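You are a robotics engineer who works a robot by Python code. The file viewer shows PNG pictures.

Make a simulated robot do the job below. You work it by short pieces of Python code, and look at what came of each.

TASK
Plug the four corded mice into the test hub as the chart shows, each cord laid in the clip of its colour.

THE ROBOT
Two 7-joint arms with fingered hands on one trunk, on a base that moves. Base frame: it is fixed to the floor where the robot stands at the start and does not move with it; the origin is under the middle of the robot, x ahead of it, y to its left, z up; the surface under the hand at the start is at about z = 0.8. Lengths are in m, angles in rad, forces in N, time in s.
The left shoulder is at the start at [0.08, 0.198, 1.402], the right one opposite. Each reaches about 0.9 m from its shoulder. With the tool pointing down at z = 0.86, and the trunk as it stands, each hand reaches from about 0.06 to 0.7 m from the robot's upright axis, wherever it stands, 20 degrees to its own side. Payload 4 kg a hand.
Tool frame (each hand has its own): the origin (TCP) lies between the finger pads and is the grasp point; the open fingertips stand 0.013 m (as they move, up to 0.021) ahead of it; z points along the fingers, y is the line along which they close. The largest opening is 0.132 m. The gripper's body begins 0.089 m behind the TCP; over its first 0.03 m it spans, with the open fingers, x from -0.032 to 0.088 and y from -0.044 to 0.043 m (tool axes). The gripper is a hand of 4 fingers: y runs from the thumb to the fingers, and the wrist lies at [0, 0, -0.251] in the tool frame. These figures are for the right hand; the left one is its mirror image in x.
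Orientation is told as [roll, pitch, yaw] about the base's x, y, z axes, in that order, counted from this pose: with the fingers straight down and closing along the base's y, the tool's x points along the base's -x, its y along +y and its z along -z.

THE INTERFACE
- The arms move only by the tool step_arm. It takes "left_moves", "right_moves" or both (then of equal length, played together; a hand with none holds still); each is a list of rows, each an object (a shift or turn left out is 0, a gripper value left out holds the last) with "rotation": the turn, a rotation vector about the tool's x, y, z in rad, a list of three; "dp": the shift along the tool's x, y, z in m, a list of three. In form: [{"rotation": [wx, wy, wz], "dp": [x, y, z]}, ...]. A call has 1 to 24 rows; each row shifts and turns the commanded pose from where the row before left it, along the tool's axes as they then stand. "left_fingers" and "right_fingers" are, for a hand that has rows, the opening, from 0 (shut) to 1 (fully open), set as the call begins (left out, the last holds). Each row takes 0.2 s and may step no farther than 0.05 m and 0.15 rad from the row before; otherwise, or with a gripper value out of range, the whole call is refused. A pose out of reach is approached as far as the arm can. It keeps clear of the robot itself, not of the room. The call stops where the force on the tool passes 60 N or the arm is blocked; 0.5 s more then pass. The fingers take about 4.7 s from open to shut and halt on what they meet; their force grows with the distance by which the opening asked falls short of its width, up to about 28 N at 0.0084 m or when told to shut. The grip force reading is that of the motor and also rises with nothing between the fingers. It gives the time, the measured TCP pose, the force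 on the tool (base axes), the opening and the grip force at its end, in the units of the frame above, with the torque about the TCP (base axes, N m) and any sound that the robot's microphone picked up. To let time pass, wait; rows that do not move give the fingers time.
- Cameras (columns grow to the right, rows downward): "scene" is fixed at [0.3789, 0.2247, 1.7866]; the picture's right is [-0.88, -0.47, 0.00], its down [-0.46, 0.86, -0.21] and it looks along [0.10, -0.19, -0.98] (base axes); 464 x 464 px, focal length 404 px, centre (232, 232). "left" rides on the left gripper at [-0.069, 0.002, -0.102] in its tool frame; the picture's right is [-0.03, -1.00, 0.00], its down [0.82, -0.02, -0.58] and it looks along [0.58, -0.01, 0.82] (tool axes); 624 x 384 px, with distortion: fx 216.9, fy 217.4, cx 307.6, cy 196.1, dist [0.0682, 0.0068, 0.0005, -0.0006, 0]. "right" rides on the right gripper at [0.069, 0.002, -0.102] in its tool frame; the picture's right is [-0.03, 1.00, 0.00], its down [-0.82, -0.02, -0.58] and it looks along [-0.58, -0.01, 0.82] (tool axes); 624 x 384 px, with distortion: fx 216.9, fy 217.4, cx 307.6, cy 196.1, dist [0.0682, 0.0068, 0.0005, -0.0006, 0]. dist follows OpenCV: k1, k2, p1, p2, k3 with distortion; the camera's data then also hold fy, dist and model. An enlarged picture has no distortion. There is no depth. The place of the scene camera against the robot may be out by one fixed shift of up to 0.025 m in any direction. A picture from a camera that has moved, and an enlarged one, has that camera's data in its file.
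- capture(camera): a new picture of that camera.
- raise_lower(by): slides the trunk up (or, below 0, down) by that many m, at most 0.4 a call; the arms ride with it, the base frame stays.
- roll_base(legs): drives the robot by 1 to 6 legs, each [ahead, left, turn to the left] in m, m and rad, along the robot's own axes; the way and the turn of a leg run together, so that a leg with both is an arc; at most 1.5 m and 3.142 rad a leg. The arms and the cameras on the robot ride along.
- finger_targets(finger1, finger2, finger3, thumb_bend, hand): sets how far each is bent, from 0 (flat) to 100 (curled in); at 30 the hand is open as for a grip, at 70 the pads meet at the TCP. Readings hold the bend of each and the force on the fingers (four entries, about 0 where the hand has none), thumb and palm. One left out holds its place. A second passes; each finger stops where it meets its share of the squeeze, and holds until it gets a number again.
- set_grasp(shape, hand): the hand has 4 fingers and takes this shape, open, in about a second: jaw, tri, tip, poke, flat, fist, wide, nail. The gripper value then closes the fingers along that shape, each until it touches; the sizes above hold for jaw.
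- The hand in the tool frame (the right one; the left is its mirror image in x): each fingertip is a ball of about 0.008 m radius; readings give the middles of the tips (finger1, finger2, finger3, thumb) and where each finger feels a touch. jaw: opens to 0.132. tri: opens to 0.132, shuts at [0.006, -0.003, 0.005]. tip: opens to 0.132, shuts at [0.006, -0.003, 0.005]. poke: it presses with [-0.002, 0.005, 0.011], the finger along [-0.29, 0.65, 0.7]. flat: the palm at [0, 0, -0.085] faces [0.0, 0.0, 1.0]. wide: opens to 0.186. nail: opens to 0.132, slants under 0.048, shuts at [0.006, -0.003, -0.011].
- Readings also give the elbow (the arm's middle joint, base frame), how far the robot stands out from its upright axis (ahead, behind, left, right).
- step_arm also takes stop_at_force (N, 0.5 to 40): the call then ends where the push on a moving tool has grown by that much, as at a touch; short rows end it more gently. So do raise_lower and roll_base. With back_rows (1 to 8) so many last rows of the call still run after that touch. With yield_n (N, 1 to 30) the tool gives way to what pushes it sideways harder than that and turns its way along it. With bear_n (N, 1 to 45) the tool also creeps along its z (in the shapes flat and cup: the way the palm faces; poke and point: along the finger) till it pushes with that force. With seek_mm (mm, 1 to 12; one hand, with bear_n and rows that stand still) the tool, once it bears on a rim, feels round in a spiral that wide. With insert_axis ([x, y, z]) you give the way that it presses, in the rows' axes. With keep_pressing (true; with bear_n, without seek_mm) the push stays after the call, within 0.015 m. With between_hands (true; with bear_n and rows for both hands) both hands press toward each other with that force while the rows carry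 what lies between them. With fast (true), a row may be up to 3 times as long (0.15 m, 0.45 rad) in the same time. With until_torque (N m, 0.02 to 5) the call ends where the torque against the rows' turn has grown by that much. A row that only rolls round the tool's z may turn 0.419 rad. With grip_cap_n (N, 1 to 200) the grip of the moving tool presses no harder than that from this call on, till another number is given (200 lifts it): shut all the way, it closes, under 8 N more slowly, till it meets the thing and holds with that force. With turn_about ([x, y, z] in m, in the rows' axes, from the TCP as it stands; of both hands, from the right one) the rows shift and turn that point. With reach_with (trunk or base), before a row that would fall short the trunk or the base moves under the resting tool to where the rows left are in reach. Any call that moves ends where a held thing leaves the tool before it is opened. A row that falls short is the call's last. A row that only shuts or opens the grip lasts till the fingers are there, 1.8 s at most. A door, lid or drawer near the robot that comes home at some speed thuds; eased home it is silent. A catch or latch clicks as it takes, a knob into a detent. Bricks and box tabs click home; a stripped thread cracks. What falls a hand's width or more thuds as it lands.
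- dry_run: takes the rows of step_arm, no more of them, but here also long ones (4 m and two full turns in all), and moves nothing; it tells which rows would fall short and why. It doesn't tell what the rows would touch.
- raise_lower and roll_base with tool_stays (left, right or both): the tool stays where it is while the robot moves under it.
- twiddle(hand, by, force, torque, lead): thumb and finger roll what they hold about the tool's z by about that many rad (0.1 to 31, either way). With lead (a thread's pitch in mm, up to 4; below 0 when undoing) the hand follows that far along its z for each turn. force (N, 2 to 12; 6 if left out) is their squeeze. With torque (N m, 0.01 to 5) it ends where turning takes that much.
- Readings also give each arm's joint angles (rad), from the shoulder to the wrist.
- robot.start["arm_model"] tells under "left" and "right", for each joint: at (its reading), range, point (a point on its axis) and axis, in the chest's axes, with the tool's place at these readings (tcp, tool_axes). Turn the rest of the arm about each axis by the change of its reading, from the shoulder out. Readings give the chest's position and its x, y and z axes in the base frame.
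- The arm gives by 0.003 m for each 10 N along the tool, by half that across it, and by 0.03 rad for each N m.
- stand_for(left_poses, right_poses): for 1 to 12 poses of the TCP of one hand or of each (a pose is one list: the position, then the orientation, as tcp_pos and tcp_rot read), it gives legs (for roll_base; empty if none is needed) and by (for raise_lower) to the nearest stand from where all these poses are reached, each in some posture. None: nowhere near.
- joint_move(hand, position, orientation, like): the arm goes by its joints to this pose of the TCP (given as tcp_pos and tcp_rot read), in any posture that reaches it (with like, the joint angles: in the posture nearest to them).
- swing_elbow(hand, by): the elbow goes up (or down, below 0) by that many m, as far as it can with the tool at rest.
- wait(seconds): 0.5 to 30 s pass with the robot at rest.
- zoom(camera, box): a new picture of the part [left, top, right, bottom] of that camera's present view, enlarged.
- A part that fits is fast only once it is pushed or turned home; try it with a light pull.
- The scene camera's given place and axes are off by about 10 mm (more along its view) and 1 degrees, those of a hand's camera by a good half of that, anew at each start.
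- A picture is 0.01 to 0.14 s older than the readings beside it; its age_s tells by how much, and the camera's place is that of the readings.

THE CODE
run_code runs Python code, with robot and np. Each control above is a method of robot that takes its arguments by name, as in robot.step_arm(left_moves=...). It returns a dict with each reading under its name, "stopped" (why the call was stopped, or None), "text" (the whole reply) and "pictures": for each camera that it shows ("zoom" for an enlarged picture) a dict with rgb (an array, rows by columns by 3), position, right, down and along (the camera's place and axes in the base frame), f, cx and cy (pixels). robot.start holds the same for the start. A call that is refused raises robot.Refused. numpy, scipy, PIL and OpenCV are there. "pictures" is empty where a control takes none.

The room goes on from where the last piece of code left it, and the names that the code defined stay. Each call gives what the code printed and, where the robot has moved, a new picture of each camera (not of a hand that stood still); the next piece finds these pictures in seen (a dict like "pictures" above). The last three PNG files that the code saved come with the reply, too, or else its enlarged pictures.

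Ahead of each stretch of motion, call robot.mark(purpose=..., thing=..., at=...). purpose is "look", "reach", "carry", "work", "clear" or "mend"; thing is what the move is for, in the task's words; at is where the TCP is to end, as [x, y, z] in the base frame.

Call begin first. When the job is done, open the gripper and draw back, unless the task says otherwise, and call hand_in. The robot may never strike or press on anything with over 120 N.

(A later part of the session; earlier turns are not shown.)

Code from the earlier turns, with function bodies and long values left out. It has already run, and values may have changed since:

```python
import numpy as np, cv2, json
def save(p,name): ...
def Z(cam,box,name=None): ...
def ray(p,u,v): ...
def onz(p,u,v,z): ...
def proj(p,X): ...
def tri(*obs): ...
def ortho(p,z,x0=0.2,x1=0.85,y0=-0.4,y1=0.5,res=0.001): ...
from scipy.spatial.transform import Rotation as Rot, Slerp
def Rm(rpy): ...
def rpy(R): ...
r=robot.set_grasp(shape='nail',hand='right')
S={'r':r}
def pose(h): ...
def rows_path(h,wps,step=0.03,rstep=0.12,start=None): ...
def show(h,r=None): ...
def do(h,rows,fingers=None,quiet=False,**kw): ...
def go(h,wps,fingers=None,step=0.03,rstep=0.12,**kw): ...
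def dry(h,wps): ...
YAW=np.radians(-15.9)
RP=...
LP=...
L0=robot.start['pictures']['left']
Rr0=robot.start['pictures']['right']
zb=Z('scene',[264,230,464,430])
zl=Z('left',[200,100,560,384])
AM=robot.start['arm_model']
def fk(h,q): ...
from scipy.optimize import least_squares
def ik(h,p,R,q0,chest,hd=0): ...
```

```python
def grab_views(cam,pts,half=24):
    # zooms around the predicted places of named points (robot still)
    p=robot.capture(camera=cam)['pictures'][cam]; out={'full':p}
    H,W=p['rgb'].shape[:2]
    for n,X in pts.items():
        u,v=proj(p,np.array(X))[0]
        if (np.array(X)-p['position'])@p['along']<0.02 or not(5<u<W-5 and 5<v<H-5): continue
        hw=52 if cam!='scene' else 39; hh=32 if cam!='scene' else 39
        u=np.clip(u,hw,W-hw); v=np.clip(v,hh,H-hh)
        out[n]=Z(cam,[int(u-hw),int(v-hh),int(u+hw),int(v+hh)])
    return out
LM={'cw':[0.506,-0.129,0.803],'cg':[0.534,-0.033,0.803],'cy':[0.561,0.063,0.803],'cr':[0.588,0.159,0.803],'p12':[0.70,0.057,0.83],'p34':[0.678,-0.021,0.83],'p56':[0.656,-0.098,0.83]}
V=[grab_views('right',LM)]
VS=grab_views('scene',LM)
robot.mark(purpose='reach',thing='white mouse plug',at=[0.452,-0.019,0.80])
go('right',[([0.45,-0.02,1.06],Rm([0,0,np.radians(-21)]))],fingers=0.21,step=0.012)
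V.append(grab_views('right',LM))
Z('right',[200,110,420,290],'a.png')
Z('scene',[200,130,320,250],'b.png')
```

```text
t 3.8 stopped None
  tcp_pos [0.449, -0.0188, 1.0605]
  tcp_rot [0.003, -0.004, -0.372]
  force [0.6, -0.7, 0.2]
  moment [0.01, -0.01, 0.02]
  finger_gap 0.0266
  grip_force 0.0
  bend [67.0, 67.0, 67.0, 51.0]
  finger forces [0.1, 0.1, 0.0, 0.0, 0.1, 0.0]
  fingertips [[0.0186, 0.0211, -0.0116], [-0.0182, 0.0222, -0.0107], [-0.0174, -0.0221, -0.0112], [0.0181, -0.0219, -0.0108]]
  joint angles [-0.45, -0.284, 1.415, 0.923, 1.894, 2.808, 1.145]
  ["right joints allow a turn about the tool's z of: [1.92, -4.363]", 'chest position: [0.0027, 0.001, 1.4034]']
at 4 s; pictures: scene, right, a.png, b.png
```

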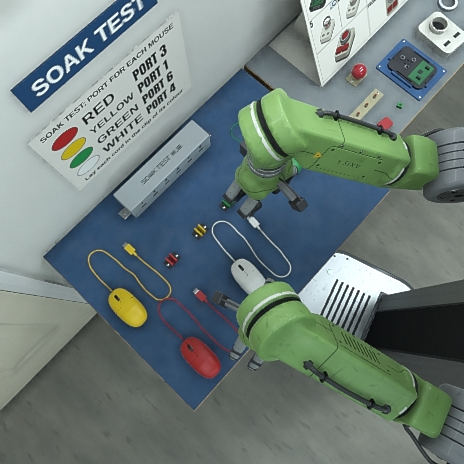

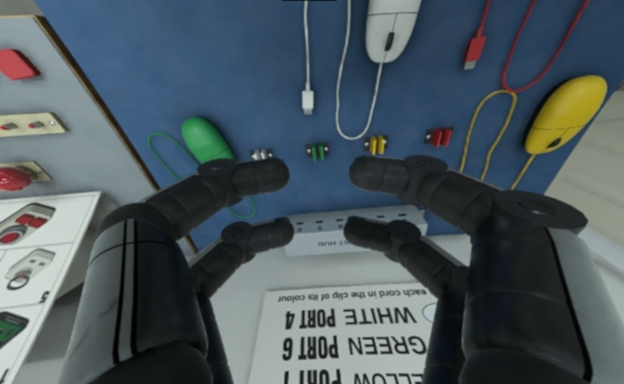

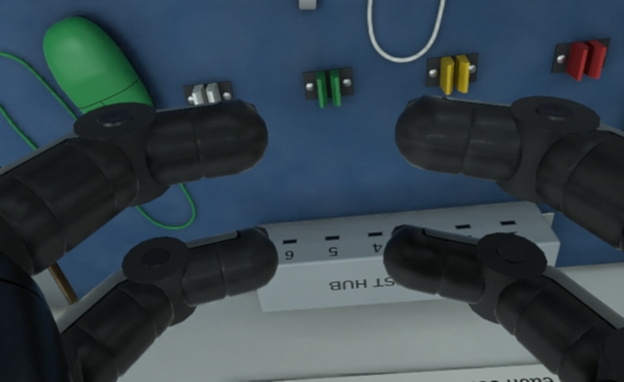

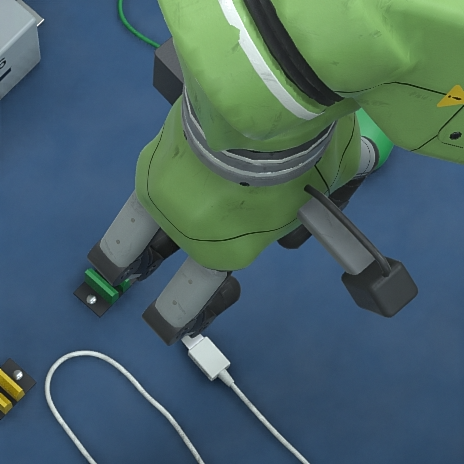

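```python
def toolcam(p,h):
    q,R=pose(h); d=dict(p); d['position']=R.T@(p['position']-q)
    for k in('right','down','along'): d[k]=R.T@p[k]
    return d
def onplane(p,u,v,n,c):
    o,d=ray(p,u,v); n=np.array(n,float); return o+d*(c-o@n)/(d@n)
za=Z('right',[200,110,420,290]); t=toolcam(za,'right')
print(t['position'])
for uv,x in [((557,112),0.028),((117,118),0.028),((395,133),0.018),((268,138),0.018),((410,100),0.022),((252,104),0.022),((157,256),-0.009),((513,253),-0.009),((395,226),-0.013),((262,227),-0.013),((384,260),-0.018),((278,260),-0.018)]: print(uv,onplane(t,*uv,[1,0,0],x))
a=Z('right',[240,195,400,275]); b=Z('right',[450,35,502,70]); c=Z('right',[282,84,334,118]); d=Z('right',[413,120,465,152])
save(np.vstack([np.hstack([a['rgb'],b['rgb']]),np.hstack([c['rgb'],d['rgb']])]),'a.png')
zred=b; zwh=c
```

```text
[ 0.0692  0.0026 -0.1022]
(557, 112) [ 0.028   0.0491 -0.022 ]
(117, 118) [ 0.028  -0.0353 -0.0207]
(395, 133) [ 0.018  0.021 -0.011]
(268, 138) [ 0.018  -0.0072 -0.0121]
(410, 100) [ 0.022   0.0254 -0.0028]
(252, 104) [ 0.022  -0.0113 -0.0031]
(157, 256) [-0.009  -0.0353 -0.0207]
(513, 253) [-0.009   0.0495 -0.0217]
(395, 226) [-0.013   0.0243 -0.0065]
(262, 227) [-0.013  -0.0115 -0.006 ]
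(384, 260) [-0.018   0.0207 -0.0142]
(278, 260) [-0.018  -0.007  -0.0135]
at 4 s; pictures: a.png
```

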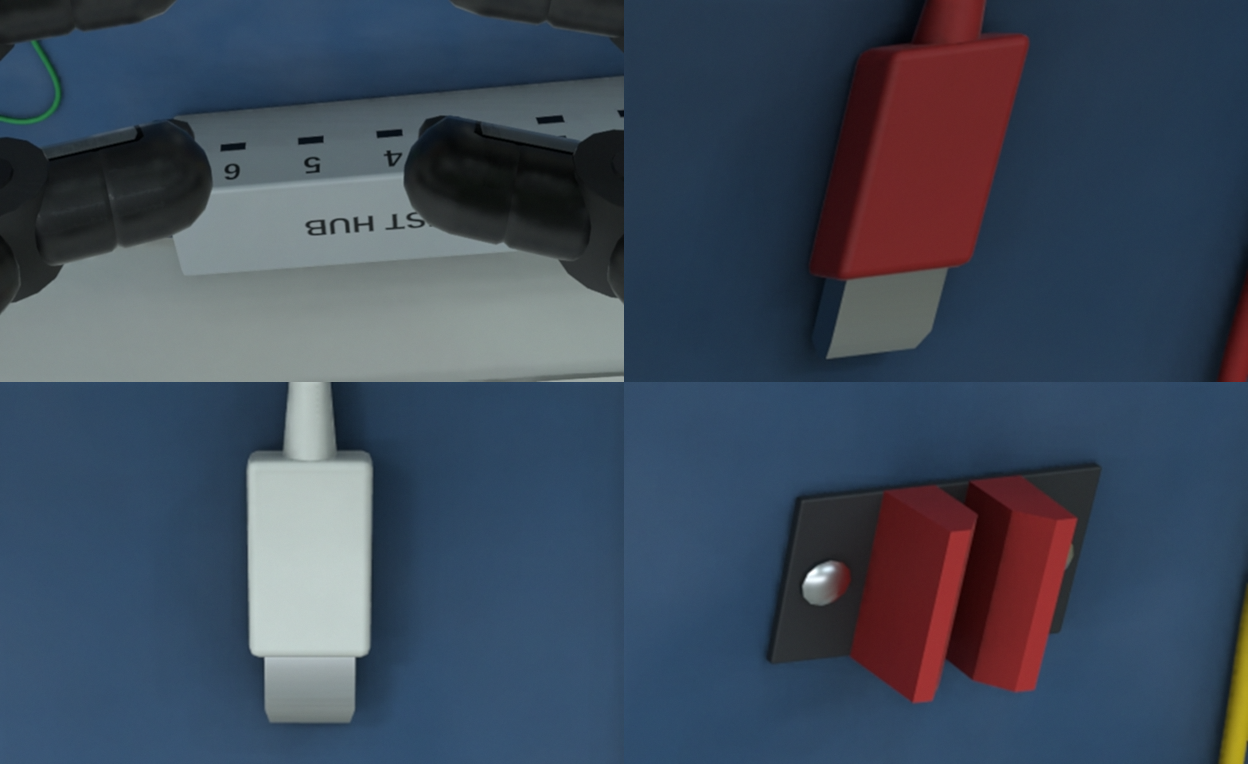

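```python
FT_nail=[za,a]; POSE_nail=pose('right')
q=np.array(AM['left']['at'])
for dz in (0.05,0.1,0.15,0.2):
    q,e,er=ik('left',[0.3394,0.1897,1.028],Rm([0,0,0]),q,np.array([0,0,1.4-dz])); print(q,e,er)
S['r']=robot.set_grasp(shape='jaw',hand='right')
S['r']=robot.raise_lower(by=-0.19,tool_stays='left')
show('right'); show('left')
V.append(grab_views('right',dict(LM,pw=[0.452,-0.025,0.805])))
```

```text
[-0.0294 -1.1037  1.6581  1.5347  1.845   2.8623 -2.8382] 0.008528860310936068 0.02906372743281163
[-0.0294 -1.1519  1.6581  1.6643  1.8449  2.8623 -2.8382] 0.0327337392834131 0.11038727155552693
[-0.0294 -1.1519  1.6581  1.7458  1.8449  2.8623 -2.8382] 0.05829406372131798 0.19195821430501314
[-0.0294 -1.1519  1.6581  1.8304  1.8449  2.8623 -2.8382] 0.0825747051066399 0.2765702825972093
t 5.9 stopped None
  tcp_pos [0.4493, -0.0189, 1.0319]
  tcp_rot [0.003, -0.004, -0.372]
  force [0.5, -0.2, 0.4]
  moment [0.03, -0.02, -0.01]
  finger_gap 0.131
  grip_force 0.0
  bend [30.0, 30.0, 30.0, 31.0]
  finger forces [0.0, 0.1, 0.1, 0.1, 0.1, 0.0]
  fingertips [[0.0176, 0.0741, 0.005], [-0.0175, 0.0738, 0.0045], [-0.0178, -0.0738, 0.0054], [0.0177, -0.0739, 0.0053]]
  joint angles [-0.45, -0.283, 1.4, 0.932, 1.906, 2.796, 1.155]
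  ['left hand out of reach, approached as far as the arm can: row 1', 'chest position: [0.0015, 0.0012, 1.3781]']
t 5.9 stopped None
  tcp_pos [0.3383, 0.1907, 1.0294]
  tcp_rot [-0.001, 0.0, 0.001]
  force [0.0, 0.2, 0.1]
  moment [-0.02, -0.01, 0.01]
  finger_gap 0.1318
  grip_force 0.0
  bend [30.0, 30.0, 30.0, 30.0]
  finger forces [0.0, 0.1, 0.0, 0.0, 0.0, 0.1]
  fingertips [[-0.0178, 0.0739, 0.0054], [0.0184, 0.0746, 0.0048], [0.0185, -0.0739, 0.0047], [-0.0186, -0.0745, 0.005]]
  joint angles [-0.028, -1.082, 1.625, 1.497, 1.922, 2.782, -2.763]
  ['left hand out of reach, approached as far as the arm can: row 1', 'chest position: [0.0015, 0.0012, 1.3781]']
at 6 s; pictures: scene, right, 077_zoom.png, 078_zoom.png, 079_zoom.png
```

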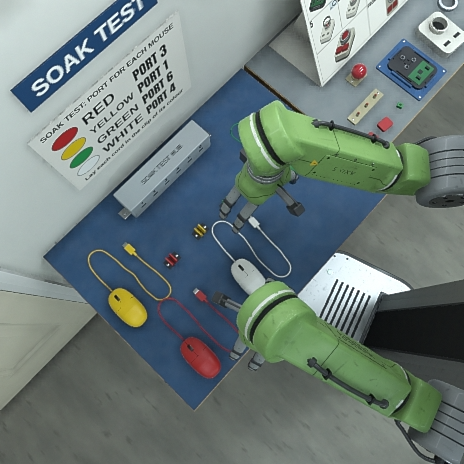

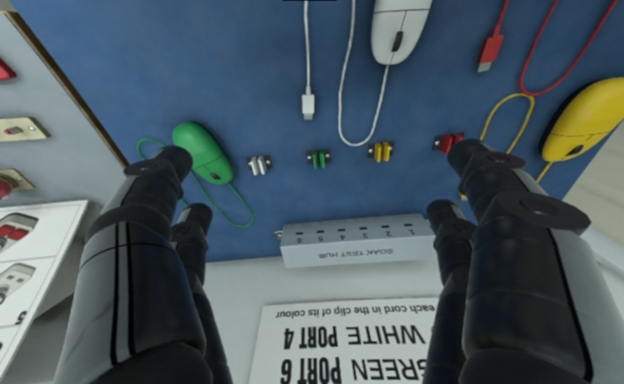

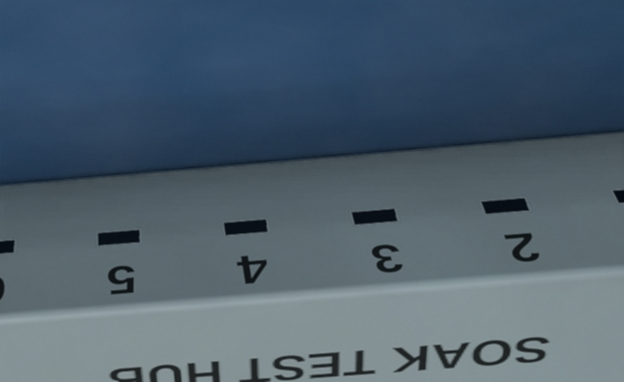

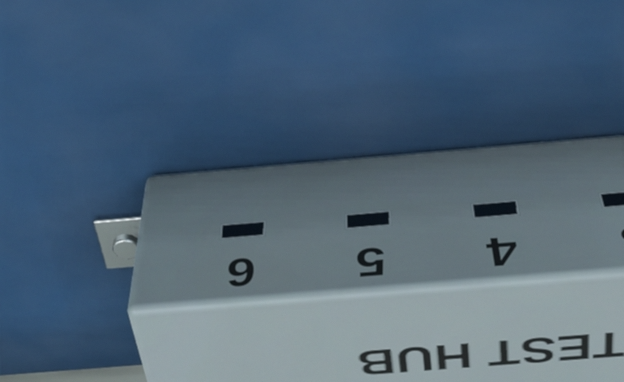

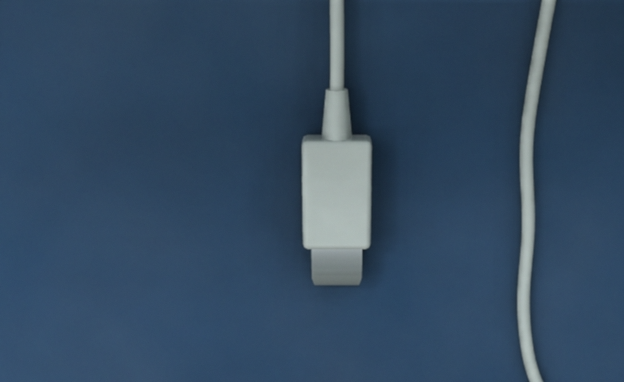

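```python
from scipy import ndimage as ndi
CAL={'right':np.array([-0.007,0,0,0,0,0.]),'left':np.zeros(6),'scene':np.zeros(6)}
def corr(p,c):
    if isinstance(c,str): c=CAL[c]
    M=np.stack([p['right'],p['down'],p['along']],1); d=dict(p)
    d['position']=p['position']+M@c[:3]; M2=M@Rot.from_rotvec(c[3:6]).as_matrix()
    d['right'],d['down'],d['along']=M2.T; return d
def bluemask(rgb):
    a=cv2.GaussianBlur(rgb,(0,0),0.8).astype(float)
    return (a[...,2]-a[...,0]>0.33*a[...,2])&(a[...,2]>a[...,1]*1.15)&(a[...,2]>45)
eu=np.array([np.cos(YAW),np.sin(YAW),0]); ev=np.array([-np.sin(YAW),np.cos(YAW),0]); ez=np.array([0,0,1.])
def det_clip(p,cam,X,zt=0.8):
    pc=corr(p,cam); m=~bluemask(p['rgb']); m=ndi.binary_opening(m,iterations=1)
    lab,n=ndi.label(m); c=proj(pc,np.array(X))[0]
    best=None
    for i in range(1,n+1):
        ys,xs=np.nonzero(lab==i)
        if len(xs)<800: continue
        d=np.hypot(xs.mean()-c[0],ys.mean()-c[1])
        if best is None or d<best[0]: best=(d,xs,ys)
    if best is None: return None
    _,xs,ys=best
    if xs.min()<2 or ys.min()<2 or xs.max()>m.shape[1]-3 or ys.max()>m.shape[0]-3: return None
    D=((xs+.5-p['cx'])/p['f'])[:,None]*pc['right']+((ys+.5-p['cy'])/p['f'])[:,None]*pc['down']+pc['along']
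    P=pc['position']+D*((zt-pc['position'][2])/D[:,2])[:,None]
    out=[]
    for s in (1,-1):
        i=np.argsort(P@(-eu+s*ev))[-3:]; out.append((xs[i].mean()+.5,ys[i].mean()+.5))
    w=np.linalg.norm(onz(pc,*out[0],zt)-onz(pc,*out[1],zt))
    return out if 0.036<w<0.043 else None
def det_ports(p,cam,PP):
    pc=corr(p,cam); g=cv2.GaussianBlur(p['rgb'],(0,0),0.7).astype(float).mean(2)
    bg=cv2.medianBlur(g.astype(np.uint8),101).astype(float)
    m=g<0.6*bg; lab,n=ndi.label(m); pr=proj(pc,np.array(PP)); out={}
    for i in range(1,n+1):
        ys,xs=np.nonzero(lab==i)
        if len(xs)<60 or xs.min()<3 or xs.max()>g.shape[1]-4 or ys.min()<3 or ys.max()>g.shape[0]-4: continue
        hull=cv2.contourArea(cv2.convexHull(np.stack([xs,ys],1).astype(np.int32)))
        if len(xs)<0.95*hull: continue
        c=np.array([xs.mean()+.5,ys.mean()+.5]); k=np.argmin(np.linalg.norm(pr-c,axis=1))
        sp=np.linalg.norm(pr[k]-pr[k-1 if k else 1]); L=max(cv2.minAreaRect(np.stack([xs,ys],1).astype(np.float32))[1])
        if np.linalg.norm(pr[k]-c)<0.49*sp and 0.27<L/sp<0.45: out[k]=tuple(c)
    return out
PP=[np.array([0.678,-0.028,0.83])+ev*(0.1-0.04*i) for i in range(6)]
OBS=[]
def add_view(v,cam,tag):
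    n=0
    for k,p in v.items():
        if k in('cw','cg','cy','cr'):
            o=det_clip(p,cam,LM[k])
            if o: OBS.append((cam,tag,p,k+'L',o[0])); OBS.append((cam,tag,p,k+'R',o[1]))
        if k in('p12','p34','p56'):
            for i,c in det_ports(p,cam,PP).items(): OBS.append((cam,tag,p,'p%d'%(i+1),c))
    print(tag,[o[3] for o in OBS if o[1]==tag])
for i,v in enumerate(V): add_view(v,'right','r%d'%i)
add_view(VS,'scene','s')
for n in sorted(set(o[3] for o in OBS)):
    ob=[(corr(o[2],o[0]),*o[4]) for o in OBS if o[3]==n and o[0]=='right']
    if len(ob)>1:
        X,e=tri(*ob); print(n,X,np.round(e,4),[onz(o[2],*o[4],X[2]) for o in OBS if o[3]==n and o[0]=='scene'][:1])
```

```text
r0 ['cwL', 'cwR', 'cgL', 'cgR', 'cyL', 'cyR', 'p4', 'p3', 'p2', 'p1', 'p6', 'p5', 'p4', 'p1', 'p3', 'p2', 'p4', 'p6', 'p5', 'p3']
r1 ['cgL', 'cgR', 'cyL', 'cyR', 'crL', 'crR', 'p1', 'p2', 'p2', 'p4', 'p3', 'p5', 'p4', 'p3', 'p5', 'p6']
r2 ['cwL', 'cwR', 'cgL', 'cgR', 'cyL', 'cyR', 'p1', 'p2', 'p3', 'p5', 'p6', 'p2', 'p3', 'p4', 'p4', 'p5', 'p6']
s ['cwL', 'cwR', 'cgL', 'cgR', 'cyL', 'cyR', 'crL', 'crR', 'p4', 'p3', 'p2', 'p1', 'p6', 'p5', 'p4', 'p3', 'p2', 'p1', 'p6', 'p5', 'p4', 'p3']
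cgL [ 0.5252 -0.0194  0.808 ] [0.0001 0.0011 0.0011] [array([ 0.5168, -0.0019,  0.808 ])]
cgR [ 0.5146 -0.0563  0.8082] [0.0005 0.001  0.001 ] [array([ 0.5069, -0.0389,  0.8082])]
cwL [ 0.4976 -0.1139  0.8088] [0. 0.] [array([ 0.4909, -0.097 ,  0.8088])]
cwR [ 0.4874 -0.151   0.8082] [0.0002 0.0002] [array([ 0.4812, -0.134 ,  0.8082])]
cyL [0.5511 0.0747 0.8111] [0.0001 0.0013 0.0014] [array([0.5424, 0.0944, 0.8111])]
cyR [0.5414 0.038  0.8088] [0.0002 0.0012 0.0014] [array([0.5327, 0.0565, 0.8088])]
p1 [0.703  0.0635 0.8421] [0.0002 0.0002 0.0014 0.0017] [array([0.6951, 0.0854, 0.8421])]
p2 [0.6931 0.0256 0.8408] [0.0003 0.0003 0.0014 0.0014 0.0015 0.0016] [array([0.6851, 0.0465, 0.8408])]
p3 [ 0.6708 -0.0163  0.8537] [0.0026 0.0026 0.0026 0.0075 0.0075 0.0039 0.0039] [array([0.6707, 0.0112, 0.8537])]
p4 [ 0.6723 -0.0507  0.8393] [0.0001 0.0001 0.0001 0.0012 0.0012 0.0013 0.0013] [array([ 0.6647, -0.0304,  0.8393])]
p5 [ 0.6618 -0.0889  0.8386] [0.0001 0.0001 0.0011 0.0011 0.0013 0.0011] [array([ 0.6546, -0.069 ,  0.8386])]
p6 [ 0.6517 -0.124   0.8326] [0.005  0.005  0.0051 0.0208 0.0059] [array([ 0.6457, -0.1095,  0.8326])]
at 6 s; pictures: none, as the robot has not moved
```

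```python
TIPOBS=[]
def grab_tips(h):
    q,R=pose(h); p=robot.capture(camera=h)['pictures'][h]; out=[]
    for t in np.array(S['r'][h+'_fingertips']):
        u,v=proj(corr(p,h),q+R@t)[0]
        out.append((Z(h,[int(u-52),int(v-32),int(u+52),int(v+32)]),t))
    return out
T_open=grab_tips('right'); P_open=pose('right')
S['r']=robot.raise_lower(by=-0.13)
show('right'); print(S['r']['left_tcp_pos'])
V.append(grab_views('right',dict(LM,pw=[0.452,-0.025,0.805]))); add_view(V[-1],'right','r3')
save(np.vstack([np.hstack([T_open[3][0]['rgb'],T_open[0][0]['rgb']]),np.hstack([T_open[2][0]['rgb'],T_open[1][0]['rgb']])]),'a.png')
```

```text
t 8.0 stopped None
  tcp_pos [0.4485, -0.0197, 0.9032]
  tcp_rot [0.003, -0.004, -0.372]
  force [0.0, -0.2, -0.1]
  moment [-0.01, 0.01, 0.02]
  finger_gap 0.131
  grip_force 0.0
  bend [30.0, 30.0, 30.0, 31.0]
  finger forces [0.0, 0.1, 0.0, 0.0, 0.0, 0.0]
  fingertips [[0.0176, 0.0741, 0.005], [-0.0175, 0.0738, 0.0045], [-0.0178, -0.0738, 0.0054], [0.0177, -0.0739, 0.0053]]
  joint angles [-0.452, -0.278, 1.368, 0.96, 1.902, 2.798, 1.154]
  ['chest position: [0.0008, 0.0006, 1.2536]']
[0.3384, 0.1907, 0.8982]
r3 ['cwL', 'cwR', 'cgL', 'cgR', 'cyL', 'cyR', 'p2', 'p3', 'p2', 'p3', 'p4', 'p5', 'p4', 'p5', 'p6']
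at 8 s; pictures: scene, right, left, a.png
```

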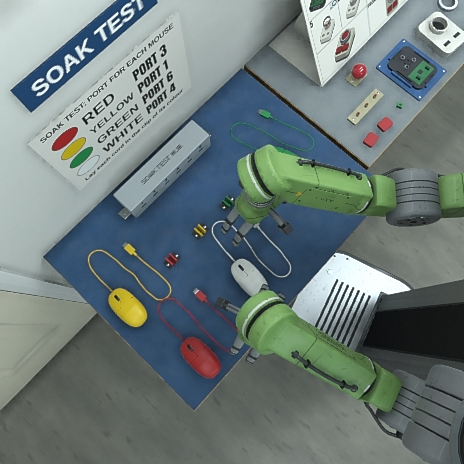

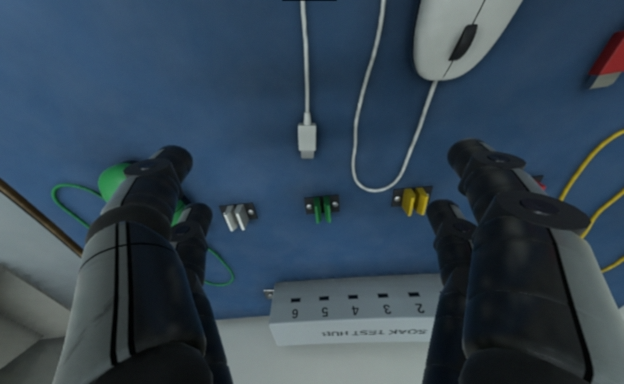

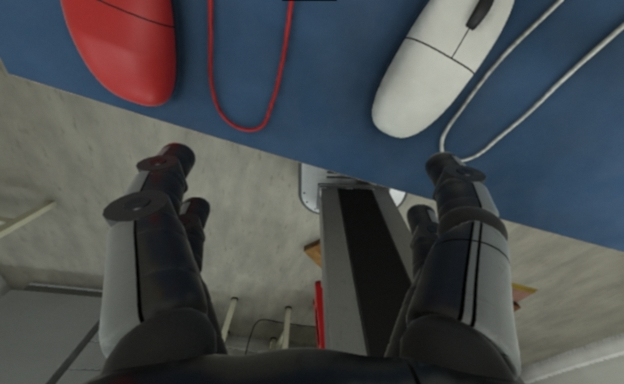

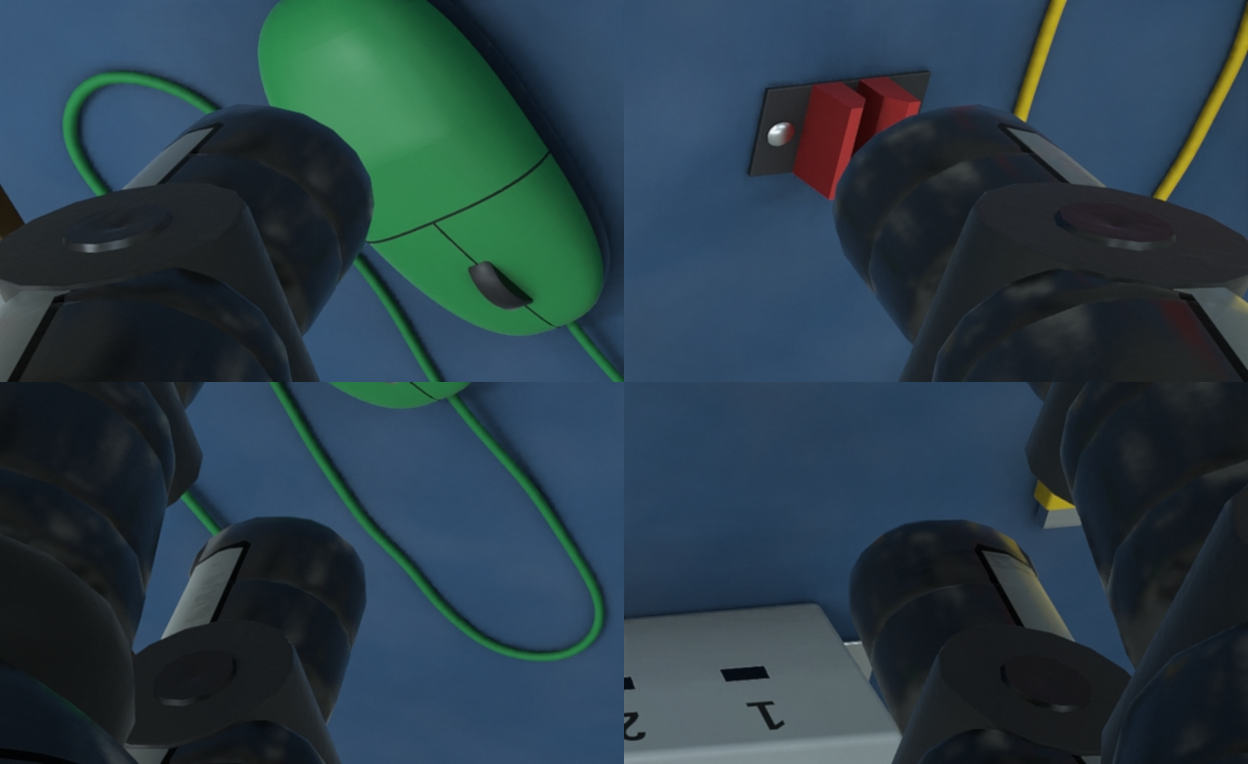

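```python
NOM={}
def upd_nom(h,p):
    t=toolcam(p,h); NOM.setdefault(h,[]).append(np.r_[t['position'],t['right'],t['down'],t['along']]); print(NOM[h][-1])
def tc_with(p,P):
    q,R=P; return np.r_[R.T@(p['position']-q),R.T@p['right'],R.T@p['down'],R.T@p['along']]
NOM['right']=[tc_with(Rr0,(np.array(robot.start['right_tcp_pos']),Rm(robot.start['right_tcp_rot']))),tc_with(FT_nail[0],POSE_nail),tc_with(T_open[0][0],P_open),tc_with(V[-1]['full'],pose('right'))]
print(np.array(NOM['right']))
def nomcam(p,h):
    m=np.mean(NOM[h],0); d=dict(p); d['position']=m[:3]; M=Rot.from_matrix(m[3:].reshape(3,3).T).as_matrix(); d['right'],d['down'],d['along']=M.T; return d
a_n=dict(FT_nail[0]); 
print(FT_nail[1]['f'],FT_nail[1]['cx'],FT_nail[1]['cy'])
TIPOBS=[('right',T_open[3][0],[0.018,-0.074,0.005],[(241,104),(270,106),(300,113),(335,131),(358,154),(371,181),(373,207)]),
('right',T_open[0][0],[0.018,0.074,0.005],[(x-624,y) for x,y in [(975,105),(930,108),(890,125),(858,153),(838,184),(833,215)]]),
('right',T_open[2][0],[-0.018,-0.074,0.005],[(x,y-382) for x,y in [(250,518),(290,516),(325,525),(352,546),(365,575),(366,595)]]),
('right',T_open[1][0],[-0.018,0.074,0.005],[(x-624,y-382) for x,y in [(965,520),(925,519),(890,529),(863,550),(850,580),(850,600)]]),
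('right',FT_nail[1],[-0.018,-0.0218,-0.011],[(212,180),(207,155),(206,205),(188,224)]),
('right',FT_nail[1],[-0.018,0.0218,-0.011],[(404,178),(410,150),(412,203),(432,221)]),
('right',FT_nail[0],[0.018,-0.0218,-0.011],[(268,138),(263,118),(261,158),(245,171)]),
('right',FT_nail[0],[0.018,0.0218,-0.011],[(395,133),(400,114),(402,153),(418,166)])]
CV={'cr':0.15,'cy':0.05,'cg':-0.05,'cw':-0.15}
G=np.array([0.545,0.01,0.805,YAW,0.14,0.03,0.1,0.04,0.0,0.02])
def lmk(n,g):
    u=np.array([np.cos(g[3]),np.sin(g[3]),0]); v=np.array([-u[1],u[0],0]); O=g[:3]
    if n[0]=='p': return O+u*g[4]+ez*g[5]+v*(g[8]+g[7]*(3.5-int(n[1])))
    if len(n)==2: return O+v*CV[n]*g[6]/0.1
    return O-0.012*u+v*(CV[n[:2]]*g[6]/0.1+(g[9] if n[2]=='L' else -g[9]))
ZT=[None]
def BA(verbose=True):
    global G,eu,ev,PP,YAW
    tags=sorted(set(o[1] for o in OBS if o[0]!='scene')); cams=['right','left','scene']
    def f(x,sep=False):
        g=x[:10]; cal={c:x[10+6*i:16+6*i] for i,c in enumerate(cams)}; rad=x[28]; pv={t:x[29+6*i:35+6*i] for i,t in enumerate(tags)}
        r1=[];r2=[]
        for cam,tag,p,n,uv in OBS:
            pc=corr(p,cal[cam]+(pv[tag] if tag in pv else 0)); r1+=list((proj(pc,lmk(n,g))[0]-uv)/p['f']/(0.0008 if cam!='scene' else 0.0004))
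        for cam,p,c,pts in TIPOBS:
            pc=corr(nomcam(p,cam),cal[cam])
            for uv in pts:
                o,d=ray(pc,*uv); r2.append((np.linalg.norm(np.cross(np.array(c)-o,d))-rad)/0.0006)
        r3=list(cal['right']/([0.005]*3+[0.01]*3))+list(cal['left']/([0.005]*3+[0.01]*3))+list(cal['scene']/([0.02]*3+[0.02]*3))
        for t in tags: r3+=list(pv[t]/([0.0005]*3+[0.002]*3))
        if ZT[0]: r3.append((g[2]-ZT[0])/0.0005)
        return (np.array(r1),np.array(r2),np.array(r3)) if sep else np.r_[r1,r2,r3]
    x0=np.r_[G,CAL['right'],CAL['left'],CAL['scene'],0.008,np.zeros(6*len(tags))]
    s=least_squares(f,x0,loss='soft_l1',x_scale=0.001,max_nfev=40); 
    r1=f(s.x,True)[0].reshape(-1,2); bad=np.linalg.norm(r1,axis=1)>6
    if bad.any():
        print('drop',[(OBS[i][1],OBS[i][3]) for i in np.nonzero(bad)[0]]); OBS[:]=[o for o,b in zip(OBS,bad) if not b]
        s=least_squares(f,s.x,loss='soft_l1',x_scale=0.001,max_nfev=30)
    x=s.x; G=x[:10]
    for i,c in enumerate(cams): CAL[c]=x[10+6*i:16+6*i]
    YAW=G[3]; eu=np.array([np.cos(YAW),np.sin(YAW),0]); ev=np.array([-eu[1],eu[0],0]); PP=[lmk('p%d'%i,G) for i in range(1,7)]
    for k in CV: LM[k]=lmk(k,G)
    for k in('p12','p34','p56'): LM[k]=(lmk('p'+k[1],G)+lmk('p'+k[2],G))/2
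    sd=np.sqrt(np.diag(np.linalg.inv(s.jac.T@s.jac)))
    print('G',G,'\nsd',sd[:10]); print(CAL,'rad',x[28]); print('sd cal',sd[10:22]); print('rms',[np.sqrt(np.mean(a**2)).round(2) for a in f(x,True)]); print(dict(zip(tags,x[29:].reshape(-1,6))))
BA()
save(V[-1]['pw'],'a.png')
```

```text
[[ 0.0693  0.0018 -0.101  -0.0261  0.9997 -0.0013 -0.8153 -0.022  -0.5786
  -0.5784 -0.0141  0.8156]
 [ 0.0692  0.0026 -0.1022 -0.0231  0.9997  0.0002 -0.8167 -0.0189 -0.5767
  -0.5766 -0.0134  0.817 ]
 [ 0.0678  0.0011 -0.1013 -0.0245  0.9997  0.0021 -0.8174 -0.0188 -0.5757
  -0.5756 -0.0158  0.8177]
 [ 0.0694  0.0031 -0.1013 -0.0232  0.9997  0.0013 -0.8165 -0.0182 -0.577
  -0.5769 -0.0144  0.8168]]
854.3 264.2 39.4
drop [('r1', 'p3'), ('r1', 'p3'), ('r2', 'p6')]
G [ 0.5442  0.0056  0.7996 -0.2765  0.1393  0.0303  0.0994  0.04   -0.0001
  0.0196] 
sd [0.0011 0.0007 0.0016 0.0028 0.0009 0.0008 0.0005 0.0002 0.0001 0.0001]
{'right': array([-0.0053,  0.0013,  0.0027,  0.0153, -0.0082, -0.0043]), 'left': array([-0.,  0.,  0.,  0.,  0., -0.]), 'scene': array([-0.0016, -0.0029,  0.0101,  0.0141,  0.0029,  0.0153])} rad 0.008017580342265926
sd cal [0.0003 0.0005 0.0005 0.0043 0.0023 0.0021 0.005  0.005  0.005  0.01
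 0.01   0.01  ]
rms [np.float64(0.4), np.float64(0.3), np.float64(0.62)]
{'r0': array([ 0.0001, -0.0001, -0.0002, -0.0004,  0.0002,  0.0002]), 'r1': array([-0.    , -0.    ,  0.0011, -0.0005, -0.0021, -0.0002]), 'r2': array([ 0.0002, -0.0001, -0.0006, -0.0004,  0.0019, -0.0004]), 'r3': array([-0.0002,  0.0001,  0.0001,  0.002 , -0.0003, -0.0002])}
at 8 s; pictures: a.png
```

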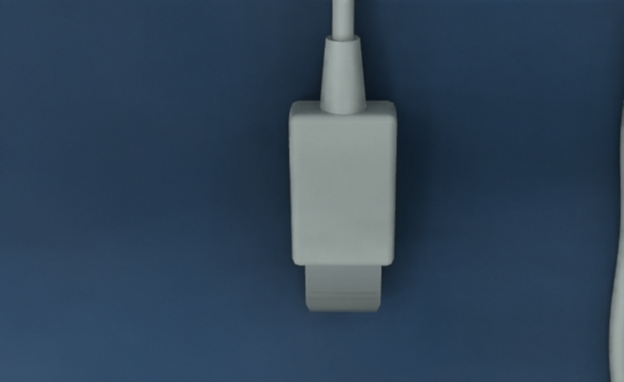

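```python
ZT[0]=0.8
pc=corr(V[-1]['pw'],'right')
cs=np.array([onz(pc,*uv,0.8075) for uv in [(289.5,112),(397,112),(394,265),(292,265)]]); print(cs,[np.linalg.norm(cs[i]-cs[i-1]) for i in range(4)])
tip=onz(pc,343,311,0.8055); tail=onz(pc,343,38,0.804); c=cs.mean(0)
ang=np.arctan2(*(tip-tail)[[1,0]]); print(c,tip,tail,np.degrees(ang),np.linalg.norm((tip-c)[:2]),np.linalg.norm((tail-c)[:2]))
print('thick',onz(pc,343,100,0.800),onz(pc,343,113,0.808))
def hd(a): return np.array([np.cos(a),np.sin(a),0])
PLUG={'w':(c,ang)}
tgt=c-hd(ang)*(0.018+0.002); tgt[2]=0.828
robot.mark(purpose='reach',thing='white mouse plug',at=[tgt[0],tgt[1],0.813])
go('right',[(tgt,Rm([0,0,ang]))],fingers=0.21,step=0.008)
V.append(grab_views('right',LM)); add_view(V[-1],'right','r4')
zz=Z('right',[240,130,400,260],'a.png')
```

```text
[[ 0.4348 -0.0289  0.8075]
 [ 0.4409 -0.0142  0.8075]
 [ 0.4632 -0.0235  0.8075]
 [ 0.457  -0.0384  0.8075]] [np.float64(0.024103998453407192), np.float64(0.015937296444022492), np.float64(0.02408806736270152), np.float64(0.016189453370205577)]
[ 0.449  -0.0263  0.8075] [ 0.4682 -0.0344  0.8055] [ 0.4289 -0.0179  0.804 ] -22.738193135318426 0.02089528211712156 0.0217438773747769
thick [ 0.4382 -0.0218  0.8   ] [ 0.4379 -0.0216  0.808 ]
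t 10.5 stopped None
  tcp_pos [0.432, -0.0195, 0.8283]
  tcp_rot [-0.001, -0.004, -0.386]
  force [-0.6, 0.4, -0.9]
  moment [0.01, 0.0, 0.0]
  finger_gap 0.0243
  grip_force 0.0
  bend [67.0, 67.0, 67.0, 62.0]
  finger forces [0.1, 0.1, 0.0, 0.1, 0.0, 0.0]
  fingertips [[0.0182, 0.0143, 0.0031], [-0.0187, 0.0137, 0.002], [-0.0179, -0.0139, 0.003], [0.0177, -0.019, 0.0029]]
  joint angles [-0.469, -0.325, 1.152, 1.101, 2.159, 2.496, 1.447]
  ["right joints allow a turn about the tool's z of: [1.745, -4.712]", 'chest position: [0.0009, 0.0006, 1.2539]']
r4 ['p4', 'p5', 'p6']
at 10 s; pictures: scene, right, a.png
```

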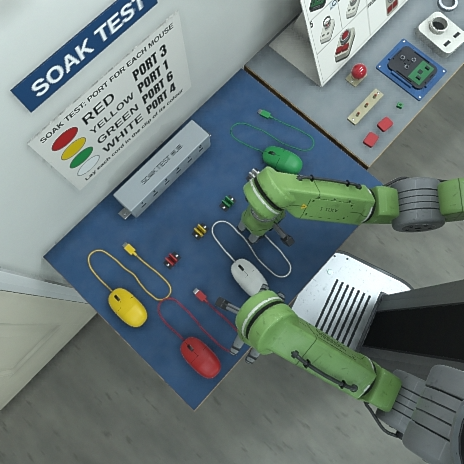

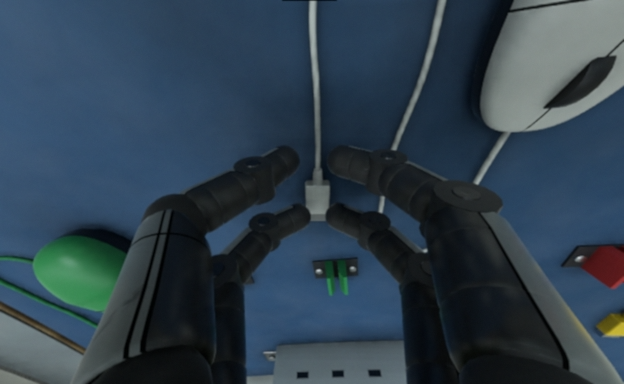

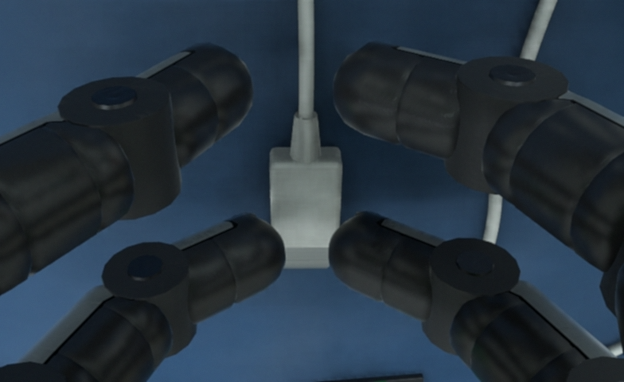

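```python
t=corr(nomcam(zz,'right'),'right')
for uv,x in [((147,268),-0.008),((476,262),-0.008),((114,97),0.028),((510,74),0.028),((286,250),-0.018),((329,248),-0.018),((253,88),0.018),((334,88),0.018)]: print(uv,onplane(t,*uv,[1,0,0],x))
tf=corr(nomcam(seen['right'],'right'),'right')
for uv,x in [((459,192),0.03),((165,203),0.03)]: print(uv,onplane(tf,*uv,[1,0,0],x))
pc=corr(zz,'right'); q,R=pose('right')
for uv in [(270,161),(342,161),(305,247)]: X=onz(pc,*uv,0.808); print(X,R.T@(X-q))
r2=robot.capture(camera='right'); print(r2['text'])
```

```text
(147, 268) [-0.008  -0.0288 -0.0137]
(476, 262) [-0.008   0.0292 -0.0132]
(114, 97) [ 0.028  -0.0273 -0.0194]
(510, 74) [ 0.028   0.0284 -0.0143]
(286, 250) [-0.018  -0.0043  0.003 ]
(329, 248) [-0.018   0.0046  0.0035]
(253, 88) [ 0.018  -0.0095  0.0042]
(334, 88) [0.018  0.0047 0.0035]
(459, 192) [ 0.03    0.0389 -0.0458]
(165, 203) [ 0.03   -0.0452 -0.049 ]
[ 0.4358 -0.0294  0.808 ] [-0.0071 -0.0077  0.0203]
[ 0.442  -0.0149  0.808 ] [-0.0075  0.0081  0.0203]
[ 0.4612 -0.0315  0.808 ] [-0.0315 -0.0001  0.0204]
taken
at 10 s; pictures: none, as the robot has not moved
```

```python
def ft(h,**k):
    S['r']=robot.finger_targets(hand=h,**k); show(h)
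ft('right',finger1=62,finger2=63,finger3=63,thumb_bend=60)
tp=np.array(S['r']['right_fingertips'])
if tp[1,1]>0.0185 and tp[2,1]<-0.0185:
    q,R=pose('right'); t2=q+R[:,0]*0.0015; t2[2]=0.816
    t3=t2.copy(); t3[2]=0.807
    go('right',[(t2,None,0.006),(t3,None,0.001)],stop_at_force=4)
zz=Z('right',[240,130,400,260],'a.png')
```

```text
t 11.4 stopped None
  tcp_pos [0.4321, -0.0195, 0.8285]
  tcp_rot [-0.001, -0.004, -0.386]
  force [0.4, 0.3, 0.0]
  moment [0.02, -0.01, -0.02]
  finger_gap 0.0309
  grip_force 0.0
  bend [62.0, 63.0, 63.0, 60.0]
  finger forces [0.1, 0.0, 0.1, 0.0, 0.0, 0.1]
  fingertips [[0.0183, 0.0207, 0.0057], [-0.0181, 0.019, 0.0048], [-0.0174, -0.0191, 0.0056], [0.0182, -0.0241, 0.0051]]
  joint angles [-0.469, -0.325, 1.152, 1.101, 2.159, 2.496, 1.447]
  ['left_mean force: [0.09, 0.2, 0.07]', 'right_mean force: [-0.13, -0.06, -0.31]', 'chest position: [0.0008, 0.0006, 1.2538]']
t 13.5 stopped stopped in row 8 (right hand): the force on the tool changed by as much as was asked; the commanded pose now lies on the row's line, as far along as the tool got
  tcp_pos [0.4304, -0.0178, 0.8154]
  tcp_rot [0.001, -0.004, -0.386]
  force [0.9, -0.7, 1.6]
  moment [0.07, 0.0, -0.02]
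  finger_gap 0.0295
  grip_force 0.8
  bend [62.0, 63.0, 63.0, 59.0]
  finger forces [2.0, 0.0, 0.1, 0.0, 0.0, 0.0]
  fingertips [[0.0178, 0.0211, 0.0064], [-0.0181, 0.019, 0.0048], [-0.0174, -0.0191, 0.0056], [0.018, -0.0231, 0.0041]]
  joint angles [-0.473, -0.314, 1.098, 1.124, 2.192, 2.452, 1.484]
  ['right_touch: [[0.0188, 0.0195, 0.015], -, -, -]', "right joints allow a turn about the tool's z of: [1.745, -4.712]", 'chest position: [0.0007, 0.0005, 1.2538]', "stopped in row 8 (right hand): the force on the tool changed by as much as was asked; the commanded pose now lies on the row's line, as far along as the tool got"]
at 13 s; pictures: scene, right, a.png
```

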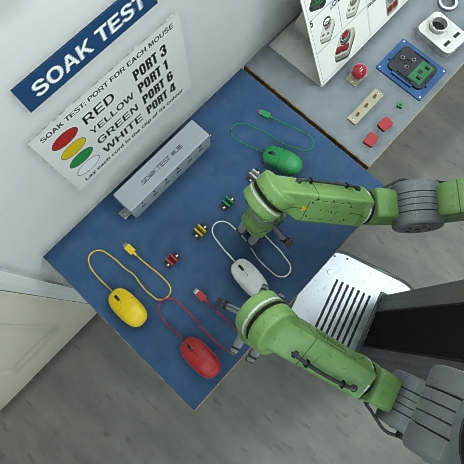

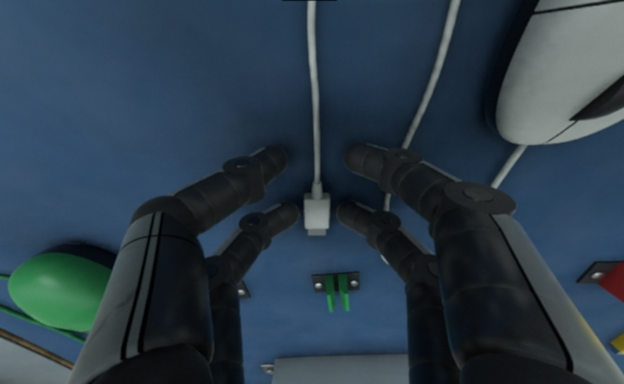

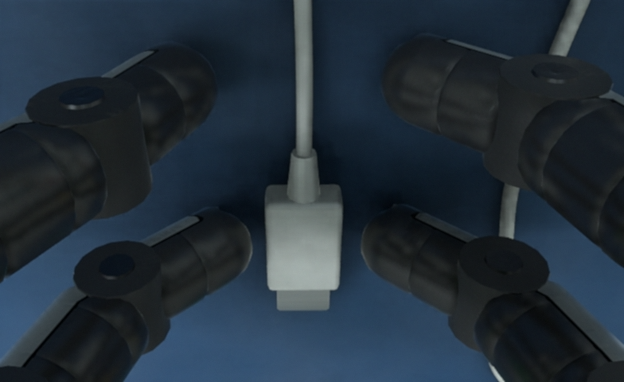

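```python
ft('right',finger2=65,finger3=65)
rows=[{'rotation':[0,0.02,0],'dp':[0,0,0.0005]}]*3+[{}]*2
do('right',rows,bear_n=6)
zz=Z('right',[240,130,400,260],'a.png')
```

```text
t 14.5 stopped None
  tcp_pos [0.4287, -0.0191, 0.8137]
  tcp_rot [0.001, -0.004, -0.386]
  force [0.2, -0.2, 1.4]
  moment [0.01, 0.0, -0.04]
  finger_gap 0.031
  grip_force 0.6
  bend [62.0, 65.0, 65.0, 60.0]
  finger forces [1.0, 0.2, 0.3, 0.0, 0.1, 0.1]
  fingertips [[0.0179, 0.021, 0.0052], [-0.0181, 0.0165, 0.0043], [-0.0177, -0.0162, 0.0053], [0.0182, -0.0251, 0.0055]]
  joint angles [-0.473, -0.319, 1.098, 1.127, 2.192, 2.452, 1.484]
  ['left_mean force: [-0.18, -0.08, -0.09]', 'right_mean force: [0.22, -0.06, 1.23]', 'right_touch: [[0.0193, 0.02, 0.0143], -, -, -]', 'chest position: [0.0007, 0.0007, 1.2538]']
t 16.0 stopped None
  tcp_pos [0.4292, -0.0195, 0.8139]
  tcp_rot [-0.001, 0.053, -0.393]
  force [-1.5, -1.0, 6.4]
  moment [-0.17, -0.05, -0.01]
  finger_gap 0.0313
  grip_force 3.2
  bend [62.0, 65.0, 66.0, 60.0]
  finger forces [0.0, 0.9, 5.4, 0.0, 0.0, 0.1]
  fingertips [[0.0179, 0.021, 0.0052], [-0.018, 0.0171, 0.0038], [-0.0177, -0.0162, 0.0053], [0.0182, -0.0251, 0.0055]]
  joint angles [-0.447, -0.286, 1.105, 1.073, 2.203, 2.494, 1.445]
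  ['left_mean force: [-0.33, -0.22, -0.31]', 'right_mean force: [-0.22, -0.79, 7.46]', 'right_touch: [-, [-0.023, 0.0159, 0.0139], [-0.0233, -0.0145, 0.0136], -]', "right joints allow a turn about the tool's z of: [1.745, -4.712]", 'chest position: [-0.0003, 0.0003, 1.2543]']
at 16 s; pictures: scene, right, a.png
```

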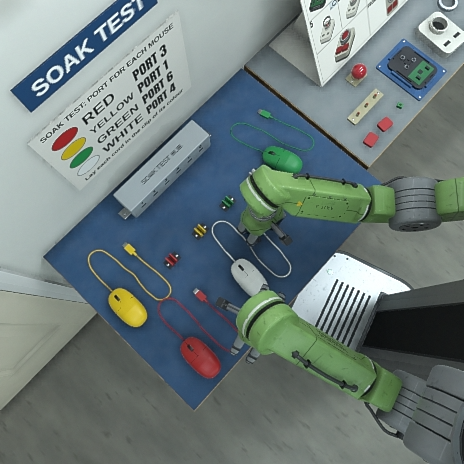

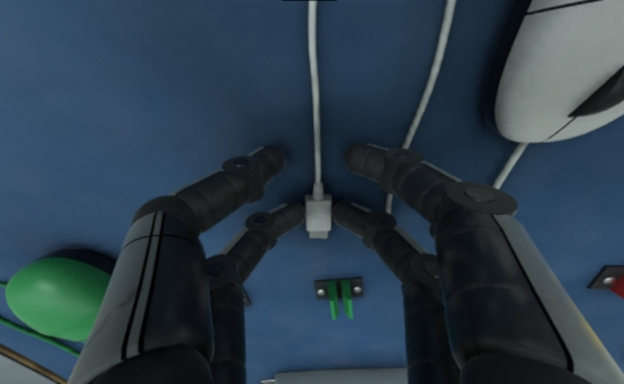

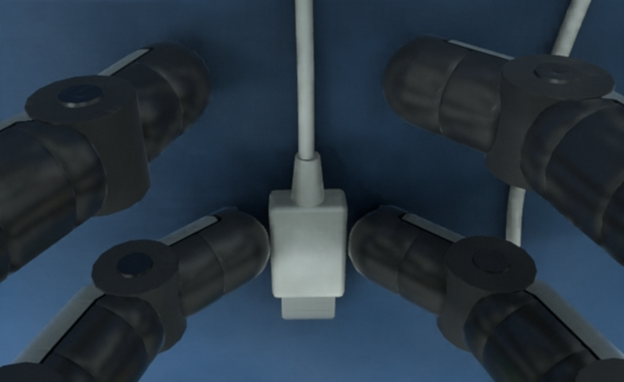

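```python
ft('right',finger2=74,finger3=74)
zz=Z('right',[240,130,400,260],'a.png')
```

```text
t 17.3 stopped None
  tcp_pos [0.429, -0.019, 0.8137]
  tcp_rot [0.002, 0.057, -0.395]
  force [1.1, -0.8, 6.7]
  moment [-0.11, -0.09, -0.01]
  finger_gap 0.0313
  grip_force 7.7
  bend [62.0, 67.0, 67.0, 60.0]
  finger forces [0.0, 5.1, 9.7, 0.0, 0.0, 0.1]
  fingertips [[0.0179, 0.021, 0.0052], [-0.0177, 0.0143, 0.004], [-0.018, -0.0141, 0.0039], [0.0182, -0.0251, 0.0055]]
  joint angles [-0.447, -0.284, 1.105, 1.072, 2.203, 2.498, 1.445]
  ['left_mean force: [-0.21, -0.21, -0.01]', 'right_mean force: [0.02, -1.42, 5.73]', 'right_touch: [-, [-0.0171, 0.0076, 0.0052], [-0.0216, -0.0098, 0.0086], -]', 'chest position: [0.0001, 0.0006, 1.2544]']
at 17 s; pictures: scene, a.png
```

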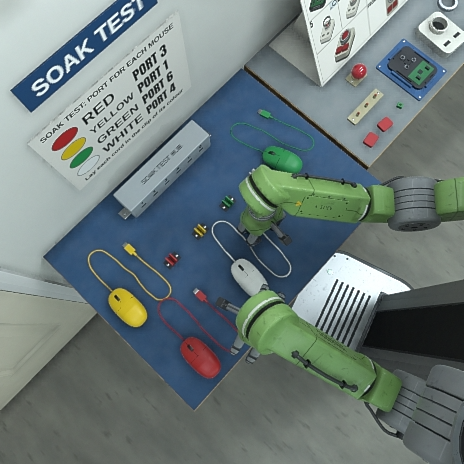

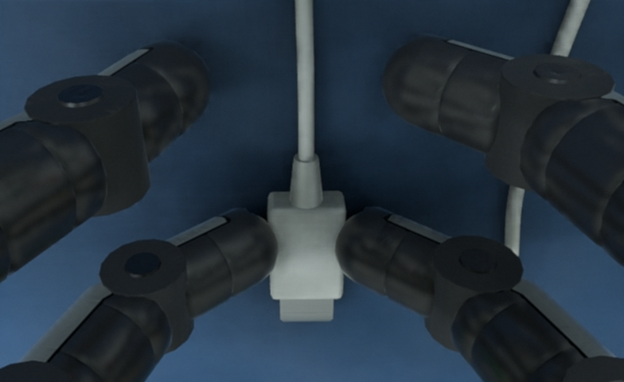

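```python
robot.mark(purpose='carry',thing='white mouse plug and cord, to the white clip',at=(LM['cw']+eu*0.02+ez*0.018).tolist())
z_before=zz
q,R=pose('right'); go('right',[(q+ez*0.012,None,0.004),(q+ez*0.028,None,0.008)])
zz=Z('right',[240,130,400,260],'a.png')
```

```text
t 18.8 stopped None
  tcp_pos [0.4314, -0.0207, 0.8418]
  tcp_rot [0.003, 0.058, -0.394]
  force [-0.7, -0.4, -0.4]
  moment [0.01, 0.02, 0.01]
  finger_gap 0.0313
  grip_force 4.5
  bend [62.0, 67.0, 66.0, 60.0]
  finger forces [0.0, 4.4, 4.2, 0.0, 0.0, 0.1]
  fingertips [[0.0179, 0.021, 0.0052], [-0.0176, 0.0138, 0.0036], [-0.0182, -0.0142, 0.0047], [0.0182, -0.0251, 0.0055]]
  joint angles [-0.44, -0.305, 1.21, 1.03, 2.129, 2.595, 1.363]
  ['right_touch: [-, [-0.0186, 0.0079, 0.0061], [-0.0197, -0.0076, 0.0068], -]', "right joints allow a turn about the tool's z of: [1.745, -4.538]", 'chest position: [0.0018, 0.001, 1.2527]']
at 19 s; pictures: scene, right, a.png
```

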